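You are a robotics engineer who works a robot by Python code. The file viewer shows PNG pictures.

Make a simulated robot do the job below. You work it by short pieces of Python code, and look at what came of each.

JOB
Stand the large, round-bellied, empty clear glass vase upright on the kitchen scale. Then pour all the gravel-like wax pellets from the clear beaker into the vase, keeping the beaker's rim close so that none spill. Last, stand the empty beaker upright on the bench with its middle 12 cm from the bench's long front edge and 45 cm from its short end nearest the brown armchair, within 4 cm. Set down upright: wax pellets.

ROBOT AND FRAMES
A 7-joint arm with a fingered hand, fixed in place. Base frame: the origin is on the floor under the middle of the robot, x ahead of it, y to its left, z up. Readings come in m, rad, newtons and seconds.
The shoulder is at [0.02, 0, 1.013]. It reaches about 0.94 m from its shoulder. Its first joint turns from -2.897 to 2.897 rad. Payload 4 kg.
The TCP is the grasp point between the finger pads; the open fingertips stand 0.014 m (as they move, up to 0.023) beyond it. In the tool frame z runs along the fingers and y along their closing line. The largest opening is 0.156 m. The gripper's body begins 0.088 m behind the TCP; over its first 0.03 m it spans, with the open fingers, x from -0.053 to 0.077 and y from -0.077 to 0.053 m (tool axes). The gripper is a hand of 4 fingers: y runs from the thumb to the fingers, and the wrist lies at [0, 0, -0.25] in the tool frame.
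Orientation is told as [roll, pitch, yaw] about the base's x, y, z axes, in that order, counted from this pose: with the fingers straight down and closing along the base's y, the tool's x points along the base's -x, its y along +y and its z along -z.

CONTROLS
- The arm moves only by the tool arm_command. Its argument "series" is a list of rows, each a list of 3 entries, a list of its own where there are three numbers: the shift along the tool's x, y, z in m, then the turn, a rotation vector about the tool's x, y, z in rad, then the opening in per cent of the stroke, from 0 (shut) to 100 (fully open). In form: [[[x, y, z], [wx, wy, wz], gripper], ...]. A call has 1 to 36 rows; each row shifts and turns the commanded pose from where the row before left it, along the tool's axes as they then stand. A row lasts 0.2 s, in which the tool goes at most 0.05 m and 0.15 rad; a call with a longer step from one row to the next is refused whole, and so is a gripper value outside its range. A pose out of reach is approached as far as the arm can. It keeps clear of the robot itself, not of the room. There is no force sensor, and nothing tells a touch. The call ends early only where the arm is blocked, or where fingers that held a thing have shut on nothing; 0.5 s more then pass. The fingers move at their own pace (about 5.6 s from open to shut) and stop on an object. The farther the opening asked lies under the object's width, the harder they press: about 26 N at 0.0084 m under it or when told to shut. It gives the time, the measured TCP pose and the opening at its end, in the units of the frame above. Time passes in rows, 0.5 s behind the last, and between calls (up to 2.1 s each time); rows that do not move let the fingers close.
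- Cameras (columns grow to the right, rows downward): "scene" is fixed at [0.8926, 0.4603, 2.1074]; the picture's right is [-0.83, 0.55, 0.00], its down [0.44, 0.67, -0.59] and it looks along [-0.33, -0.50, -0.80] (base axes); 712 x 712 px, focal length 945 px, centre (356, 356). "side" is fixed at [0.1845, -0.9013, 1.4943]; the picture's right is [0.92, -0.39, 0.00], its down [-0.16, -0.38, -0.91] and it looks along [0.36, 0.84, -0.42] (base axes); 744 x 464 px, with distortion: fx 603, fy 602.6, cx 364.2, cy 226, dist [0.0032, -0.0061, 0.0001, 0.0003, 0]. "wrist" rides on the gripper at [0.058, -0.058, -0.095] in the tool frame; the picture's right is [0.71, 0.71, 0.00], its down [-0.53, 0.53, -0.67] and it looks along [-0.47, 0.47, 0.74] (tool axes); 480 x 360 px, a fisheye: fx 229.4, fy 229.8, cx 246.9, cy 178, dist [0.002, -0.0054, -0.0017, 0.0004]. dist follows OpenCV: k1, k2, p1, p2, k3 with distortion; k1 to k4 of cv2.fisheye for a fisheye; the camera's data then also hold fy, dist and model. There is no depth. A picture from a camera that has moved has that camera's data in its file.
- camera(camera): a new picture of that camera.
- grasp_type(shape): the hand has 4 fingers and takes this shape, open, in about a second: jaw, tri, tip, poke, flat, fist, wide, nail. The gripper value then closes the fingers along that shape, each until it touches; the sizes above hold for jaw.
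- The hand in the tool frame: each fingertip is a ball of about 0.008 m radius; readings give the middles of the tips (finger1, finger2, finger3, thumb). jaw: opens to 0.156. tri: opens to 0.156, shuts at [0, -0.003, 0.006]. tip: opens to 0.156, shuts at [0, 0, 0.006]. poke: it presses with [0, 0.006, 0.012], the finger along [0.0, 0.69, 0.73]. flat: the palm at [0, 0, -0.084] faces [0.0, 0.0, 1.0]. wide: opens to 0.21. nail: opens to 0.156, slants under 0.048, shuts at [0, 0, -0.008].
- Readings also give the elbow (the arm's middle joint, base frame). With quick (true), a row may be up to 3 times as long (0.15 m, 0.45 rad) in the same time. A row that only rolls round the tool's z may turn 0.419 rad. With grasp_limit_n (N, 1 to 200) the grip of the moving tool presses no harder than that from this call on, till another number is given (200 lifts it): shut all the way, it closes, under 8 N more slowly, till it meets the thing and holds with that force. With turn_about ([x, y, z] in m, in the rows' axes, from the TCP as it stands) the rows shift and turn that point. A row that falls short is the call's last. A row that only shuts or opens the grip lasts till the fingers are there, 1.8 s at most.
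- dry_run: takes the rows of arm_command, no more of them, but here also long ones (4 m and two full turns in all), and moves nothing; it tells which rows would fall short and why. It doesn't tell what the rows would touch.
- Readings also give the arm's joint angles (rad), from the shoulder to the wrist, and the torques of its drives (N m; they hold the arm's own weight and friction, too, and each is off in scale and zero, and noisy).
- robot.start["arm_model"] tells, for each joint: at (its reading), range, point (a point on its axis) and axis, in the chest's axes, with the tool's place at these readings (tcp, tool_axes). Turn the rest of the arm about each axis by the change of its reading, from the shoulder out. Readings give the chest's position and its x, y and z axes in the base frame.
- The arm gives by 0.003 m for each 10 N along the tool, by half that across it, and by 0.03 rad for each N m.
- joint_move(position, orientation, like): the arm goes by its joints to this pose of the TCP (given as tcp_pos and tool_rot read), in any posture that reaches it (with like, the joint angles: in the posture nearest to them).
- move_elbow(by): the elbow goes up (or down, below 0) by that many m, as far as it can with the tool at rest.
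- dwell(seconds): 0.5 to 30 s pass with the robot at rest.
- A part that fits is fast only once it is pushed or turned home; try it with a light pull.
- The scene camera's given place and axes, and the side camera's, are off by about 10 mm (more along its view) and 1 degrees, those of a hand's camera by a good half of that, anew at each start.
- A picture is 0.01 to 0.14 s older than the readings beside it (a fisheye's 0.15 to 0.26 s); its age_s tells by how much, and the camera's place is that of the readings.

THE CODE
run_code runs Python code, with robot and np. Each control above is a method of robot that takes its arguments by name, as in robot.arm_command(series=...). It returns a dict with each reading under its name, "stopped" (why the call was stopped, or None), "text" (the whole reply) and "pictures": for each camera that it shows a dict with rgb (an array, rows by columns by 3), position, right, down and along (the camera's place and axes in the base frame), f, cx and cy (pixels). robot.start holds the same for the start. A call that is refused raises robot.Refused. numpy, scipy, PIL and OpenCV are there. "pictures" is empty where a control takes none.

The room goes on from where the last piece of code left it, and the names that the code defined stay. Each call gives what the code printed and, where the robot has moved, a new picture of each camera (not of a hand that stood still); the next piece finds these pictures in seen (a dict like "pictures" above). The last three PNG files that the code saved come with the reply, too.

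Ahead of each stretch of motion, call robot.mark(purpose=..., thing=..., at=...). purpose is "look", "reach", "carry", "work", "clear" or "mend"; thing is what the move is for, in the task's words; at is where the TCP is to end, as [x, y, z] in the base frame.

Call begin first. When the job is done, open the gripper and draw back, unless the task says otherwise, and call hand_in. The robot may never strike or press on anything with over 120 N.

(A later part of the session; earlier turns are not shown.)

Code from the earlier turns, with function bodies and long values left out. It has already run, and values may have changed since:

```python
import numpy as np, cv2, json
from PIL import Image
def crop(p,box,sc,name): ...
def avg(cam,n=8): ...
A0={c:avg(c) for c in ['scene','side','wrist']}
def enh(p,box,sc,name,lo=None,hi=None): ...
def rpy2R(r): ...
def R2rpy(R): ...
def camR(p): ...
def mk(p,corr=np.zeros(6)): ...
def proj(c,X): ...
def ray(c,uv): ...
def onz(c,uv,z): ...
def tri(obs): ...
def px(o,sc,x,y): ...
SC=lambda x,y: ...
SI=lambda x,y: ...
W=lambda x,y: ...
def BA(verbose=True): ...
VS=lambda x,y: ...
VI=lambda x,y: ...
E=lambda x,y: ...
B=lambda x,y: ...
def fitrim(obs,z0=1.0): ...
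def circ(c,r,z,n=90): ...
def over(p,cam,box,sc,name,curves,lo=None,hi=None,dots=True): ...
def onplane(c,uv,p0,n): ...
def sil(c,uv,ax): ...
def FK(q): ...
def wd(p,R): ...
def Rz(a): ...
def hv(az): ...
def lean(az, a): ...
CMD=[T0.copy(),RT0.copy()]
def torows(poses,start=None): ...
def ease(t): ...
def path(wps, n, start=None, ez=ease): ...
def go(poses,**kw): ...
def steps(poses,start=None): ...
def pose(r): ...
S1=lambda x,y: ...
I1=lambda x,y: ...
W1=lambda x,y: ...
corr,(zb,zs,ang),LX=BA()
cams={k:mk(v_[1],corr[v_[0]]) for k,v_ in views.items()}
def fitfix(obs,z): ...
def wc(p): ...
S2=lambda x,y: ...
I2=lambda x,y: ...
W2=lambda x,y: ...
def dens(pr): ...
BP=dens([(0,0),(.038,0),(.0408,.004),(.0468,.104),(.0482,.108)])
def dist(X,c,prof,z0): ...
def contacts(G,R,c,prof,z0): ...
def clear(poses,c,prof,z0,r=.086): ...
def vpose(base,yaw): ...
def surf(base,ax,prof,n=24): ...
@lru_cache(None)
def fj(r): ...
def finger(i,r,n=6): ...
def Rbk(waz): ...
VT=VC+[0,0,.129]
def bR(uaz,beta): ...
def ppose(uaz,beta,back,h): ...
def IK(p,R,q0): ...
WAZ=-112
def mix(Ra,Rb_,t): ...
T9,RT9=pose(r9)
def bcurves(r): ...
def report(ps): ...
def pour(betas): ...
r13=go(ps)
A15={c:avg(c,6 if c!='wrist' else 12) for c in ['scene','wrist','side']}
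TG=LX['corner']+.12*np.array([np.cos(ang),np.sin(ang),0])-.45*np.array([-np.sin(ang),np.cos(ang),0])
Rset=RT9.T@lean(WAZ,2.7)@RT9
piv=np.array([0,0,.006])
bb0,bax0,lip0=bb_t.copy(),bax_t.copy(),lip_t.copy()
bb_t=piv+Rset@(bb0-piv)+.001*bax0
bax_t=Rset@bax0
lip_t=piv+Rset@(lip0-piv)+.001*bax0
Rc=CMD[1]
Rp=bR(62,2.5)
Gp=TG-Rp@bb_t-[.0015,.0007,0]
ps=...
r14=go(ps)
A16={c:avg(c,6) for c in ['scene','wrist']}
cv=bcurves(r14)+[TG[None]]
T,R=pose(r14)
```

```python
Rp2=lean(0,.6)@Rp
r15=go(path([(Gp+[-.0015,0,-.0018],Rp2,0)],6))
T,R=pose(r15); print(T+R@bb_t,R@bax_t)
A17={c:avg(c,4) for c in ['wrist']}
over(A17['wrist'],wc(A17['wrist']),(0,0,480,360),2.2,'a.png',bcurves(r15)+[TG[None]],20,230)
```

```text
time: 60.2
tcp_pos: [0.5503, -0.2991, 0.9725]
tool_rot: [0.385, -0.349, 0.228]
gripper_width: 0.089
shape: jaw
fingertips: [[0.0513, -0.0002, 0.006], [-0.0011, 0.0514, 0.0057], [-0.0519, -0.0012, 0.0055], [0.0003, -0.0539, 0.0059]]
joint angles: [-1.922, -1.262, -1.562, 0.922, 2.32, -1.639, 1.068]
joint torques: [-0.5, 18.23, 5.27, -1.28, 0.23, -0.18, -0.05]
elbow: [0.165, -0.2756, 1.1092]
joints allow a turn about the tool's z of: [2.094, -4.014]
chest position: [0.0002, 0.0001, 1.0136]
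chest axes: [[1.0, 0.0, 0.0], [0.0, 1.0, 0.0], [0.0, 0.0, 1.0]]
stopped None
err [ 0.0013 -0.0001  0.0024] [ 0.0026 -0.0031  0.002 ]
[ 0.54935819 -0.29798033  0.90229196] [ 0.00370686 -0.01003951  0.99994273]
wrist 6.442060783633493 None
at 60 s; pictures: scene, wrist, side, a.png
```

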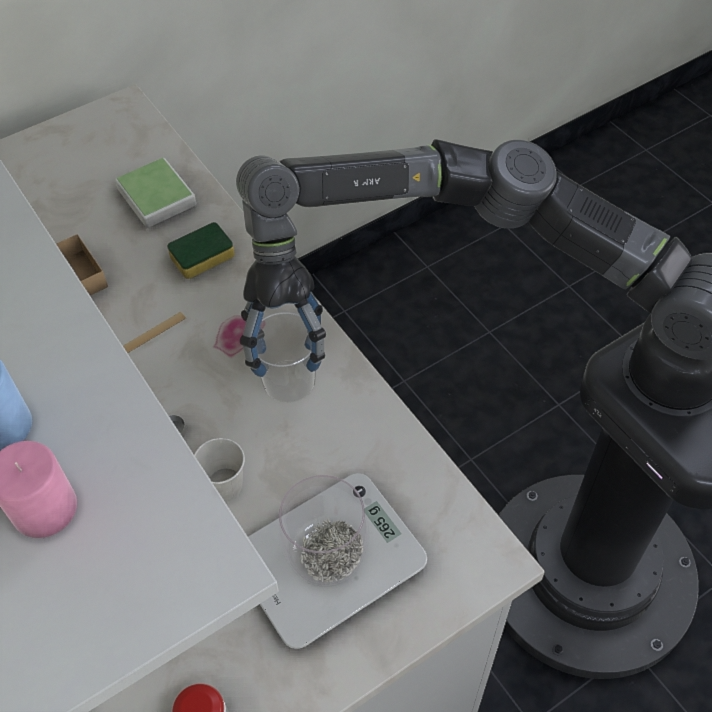

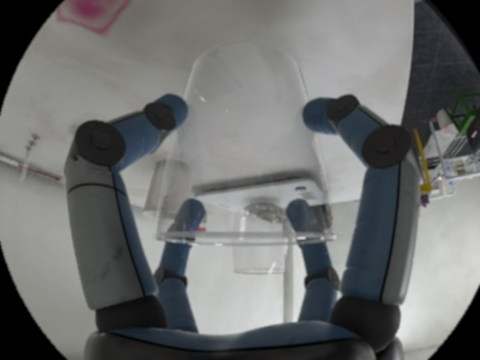

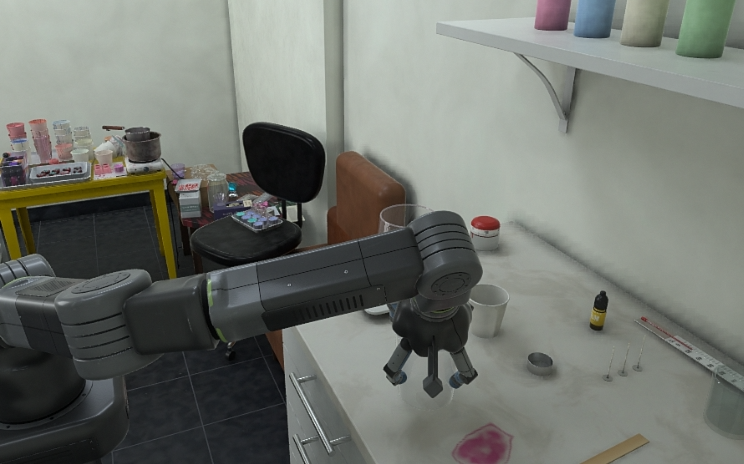

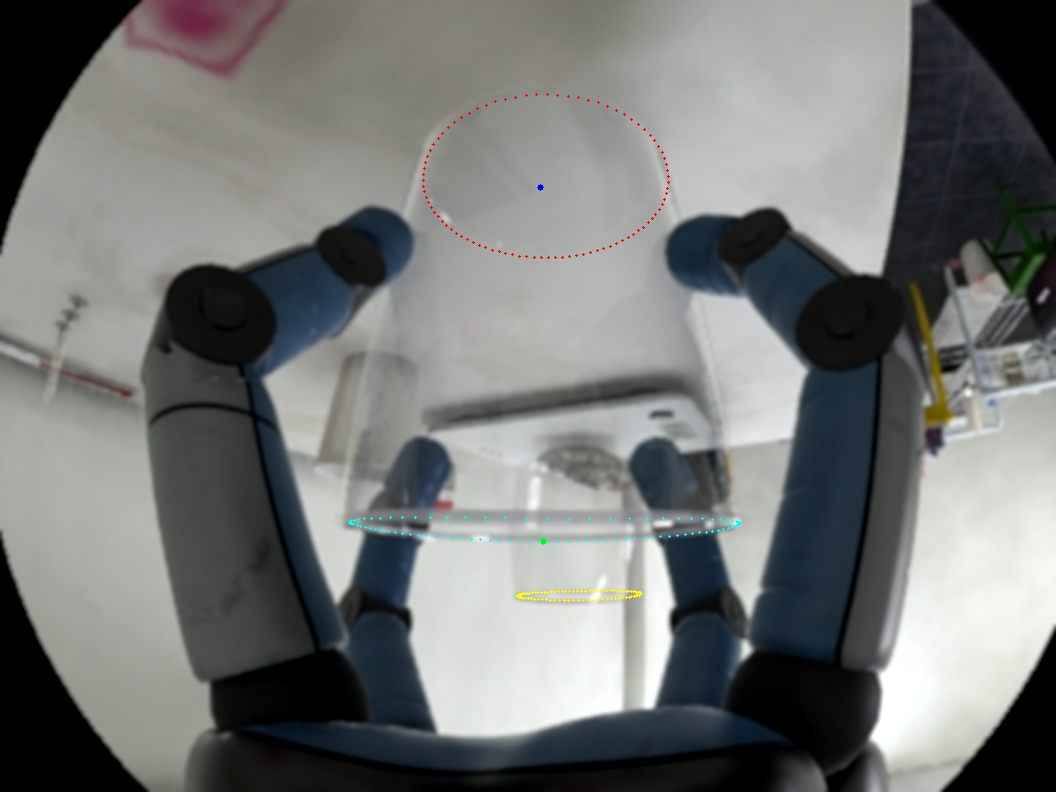

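```python
p0,Rc=CMD; BN=T+R@bb_t
ps=path([(p0-.07*Rc[:,2]+.010*hv(62)+[0,0,.004],Rc,100),(p0+[-.10,-.02,.17],Rc,100)],13)
cl=clear(ps,BN,BP,zb,.078); print(cl,[round(float(wd(p,R_)),3) for p,R_,g in ps])
d=robot.dry_run(series=torows(ps))['text']; print(d)
if d.startswith('every') and cl.min()>.008:
    robot.mark(purpose='clear',thing='empty clear beaker',at=ps[-1][0].tolist())
    r=go([(p0,Rc,100)])
    if r['gripper_width']>.135:
        r16=go(ps)
```

```text
[0.01  0.01  0.009 0.019 0.032 0.033 0.042 0.056 0.072 0.087 0.098 0.106 0.109] [0.65, 0.655, 0.662, 0.669, 0.675, 0.677, 0.678, 0.676, 0.673, 0.67, 0.667, 0.665, 0.664]
every row is in reach
fingertips at the last pose, as now bent (base frame): [[0.405, -0.327, 1.118], [0.435, -0.271, 1.153], [0.5, -0.306, 1.152], [0.47, -0.363, 1.116]]
time: 61.9
tcp_pos: [0.5517, -0.2998, 0.9694]
tool_rot: [0.383, -0.348, 0.228]
gripper_width: 0.1558
shape: jaw
fingertips: [[0.0853, 0.0001, 0.0074], [-0.0004, 0.0856, 0.0062], [-0.0864, -0.0004, 0.0055], [0.0001, -0.0865, 0.0067]]
joint angles: [-1.922, -1.264, -1.564, 0.923, 2.318, -1.639, 1.068]
joint torques: [0.06, 20.22, 6.68, -1.84, 0.56, 0.2, -0.04]
elbow: [0.1605, -0.2809, 1.1155]
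joints allow a turn about the tool's z of: [2.094, -4.014]
chest position: [0.0002, 0.0001, 1.0136]
chest axes: [[1.0, 0.0, 0.0], [0.0, 1.0, 0.0], [0.0, 0.0, 1.0]]
stopped None
err [ 0.0027 -0.0008 -0.0007] [ 0.0005 -0.0025  0.0013]
time: 65.0
tcp_pos: [0.4506, -0.3177, 1.1384]
tool_rot: [0.381, -0.347, 0.227]
gripper_width: 0.1558
shape: jaw
fingertips: [[0.0853, 0.0001, 0.0074], [-0.0004, 0.0856, 0.0062], [-0.0864, -0.0004, 0.0055], [0.0007, -0.0859, 0.0075]]
joint angles: [-1.794, -1.03, -1.429, 0.801, 2.447, -1.948, 1.075]
joint torques: [0.51, 18.52, 5.99, -2.11, 0.61, 0.12, 0.03]
elbow: [0.1155, -0.2619, 1.1833]
joints allow a turn about the tool's z of: [2.094, -4.014]
chest position: [0.0002, 0.0001, 1.0136]
chest axes: [[1.0, 0.0, 0.0], [0.0, 1.0, 0.0], [0.0, 0.0, 1.0]]
stopped None
err [ 0.0016  0.0013 -0.0017] [-0.0015 -0.002  -0.0003]
at 65 s; pictures: scene, wrist, side
```

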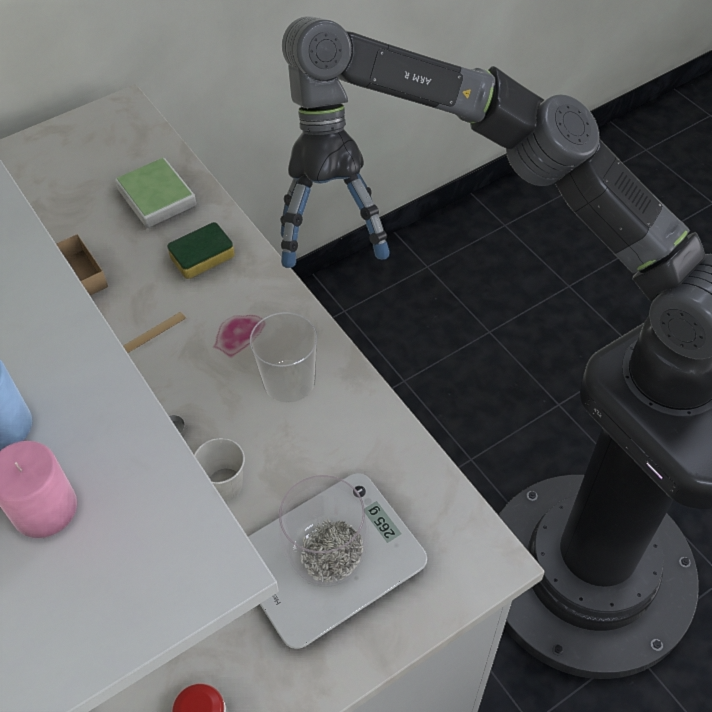

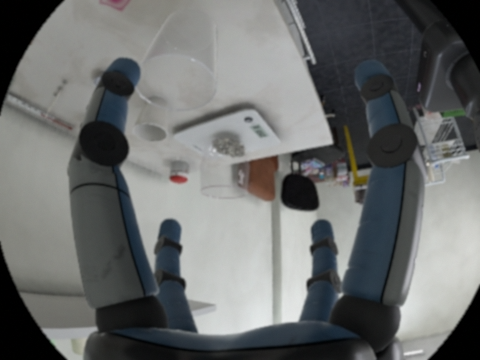

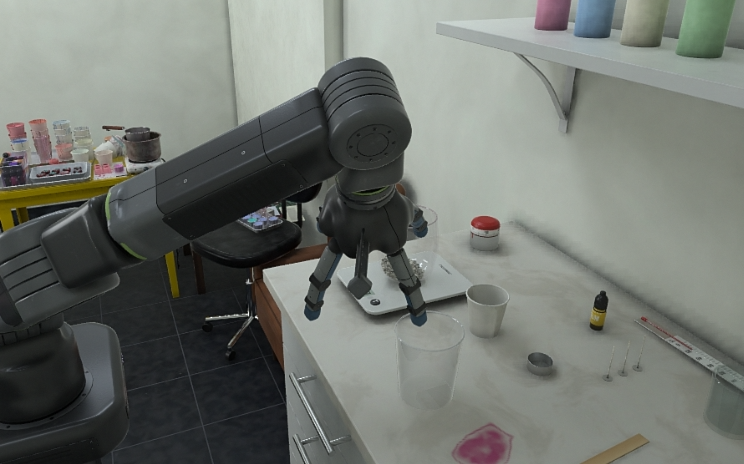

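```python
AF={c:avg(c,6) for c in ['scene','side']}
obs=[('scene',p) for p in [(283,313),(260,321),(250.5,340),(259,358),(282,366),(307,357),(316.5,338),(307,320)]]+[('side',p) for p in [(395,330),(406,346),(433,352),(456,346),(465,333),(452,317)]]
bf,sd=fitrim(obs); d=bf[:3]-LX['corner']
print(bf,sd,'from front',d@[np.cos(ang),np.sin(ang),0],'from end',-d@[-np.sin(ang),np.cos(ang),0])
over(AF['scene'],cams['scene'],(190,290,470,660),3,'a.png',[circ(bf,.047,1.0105),circ(VT,.051,VT[2]),TG[None]],20,200)
for c,n in [('scene','b.png'),('side','c.png')]:
    a0,a1=A0[c]['avg'],AF[c]['avg']; k=np.median(a1/(a0+1e-3))
    Image.fromarray(cv2.resize(np.clip(128+4*(a1/k-a0),0,255).astype(np.uint8),None,fx=1.5,fy=1.5)).save(n)
```

```text
scene 0.6631638675922336 None
side 0.6915543805016113 None
[ 0.55158793 -0.30032825  1.00928189  0.04781304] 0.0008756386911108884 from front 0.1199908394617944 from end 0.4529866158308634
at 65 s; pictures: a.png, b.png, c.png
```

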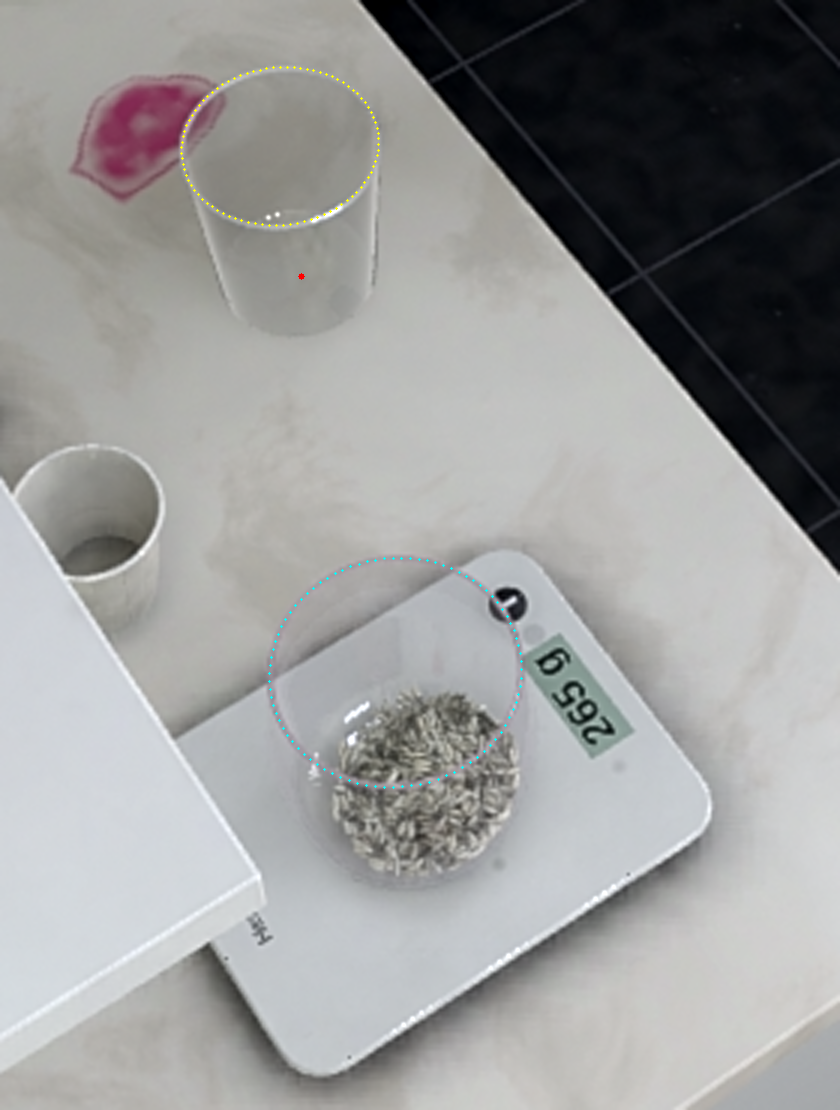

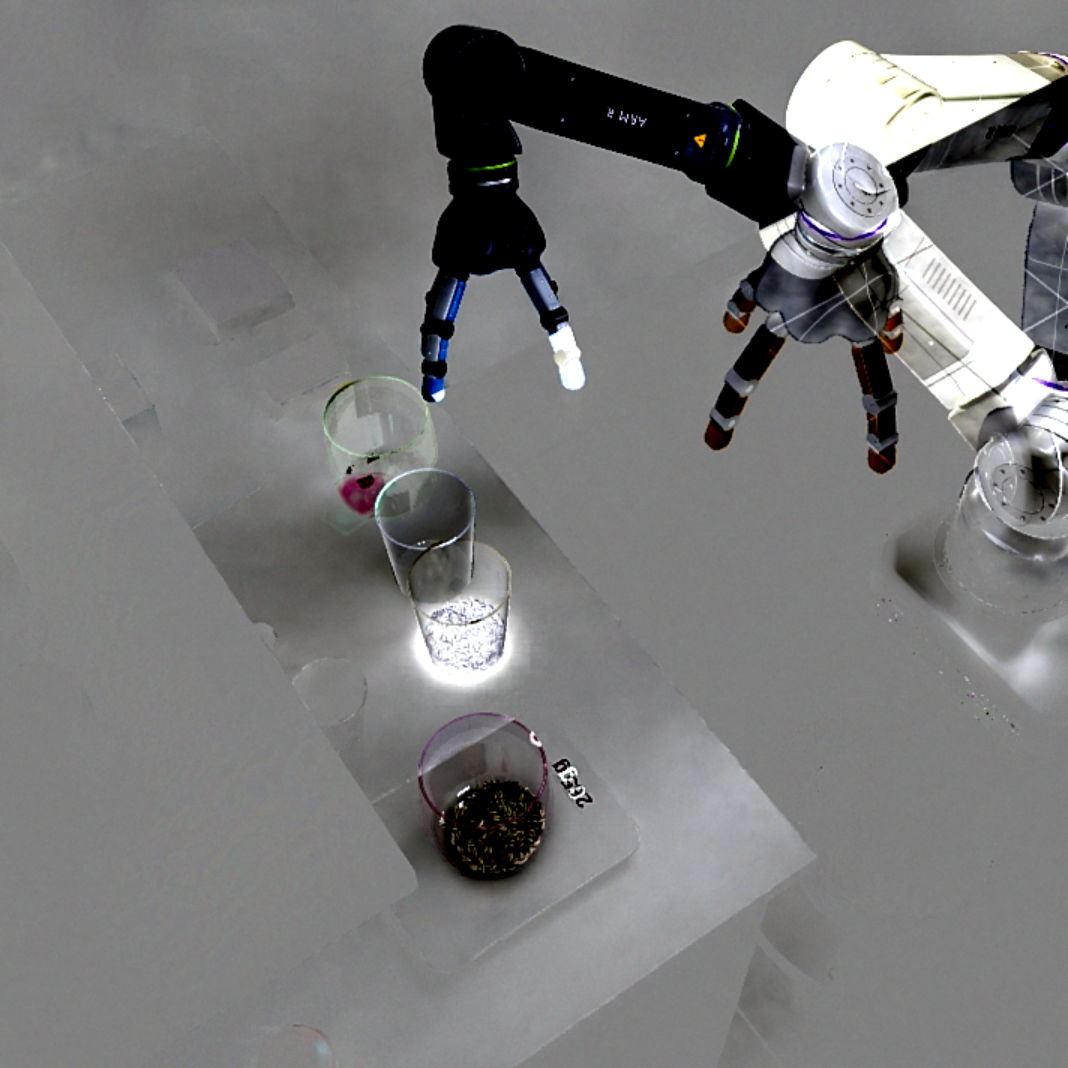

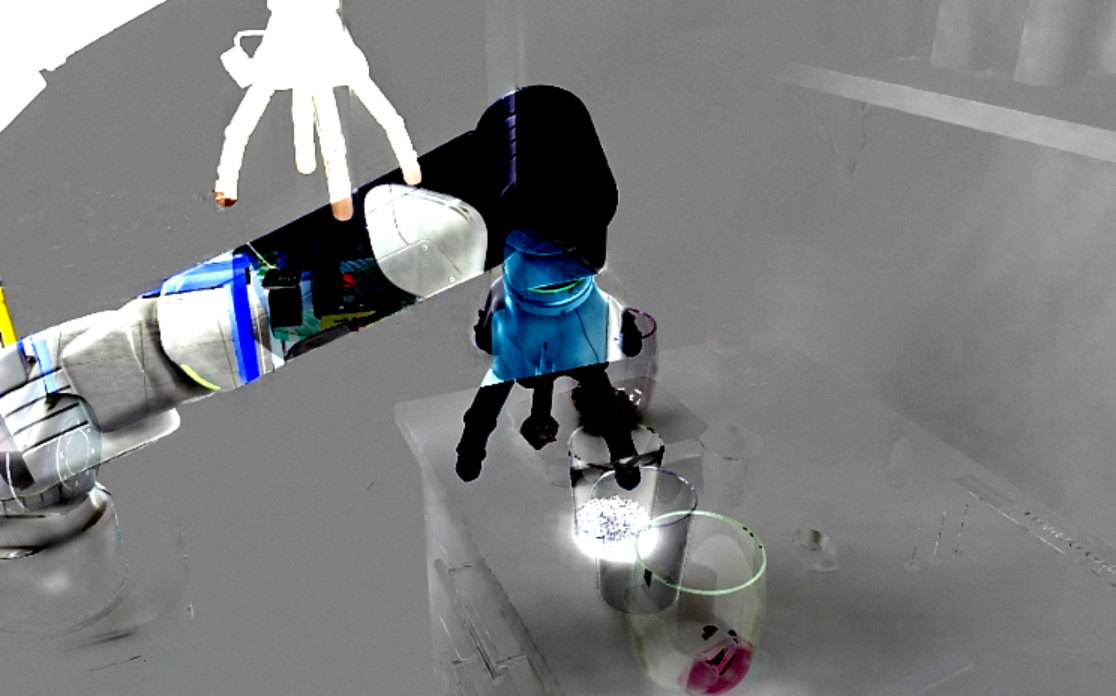

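Request:
hand_in()

```text
Handed in.
```

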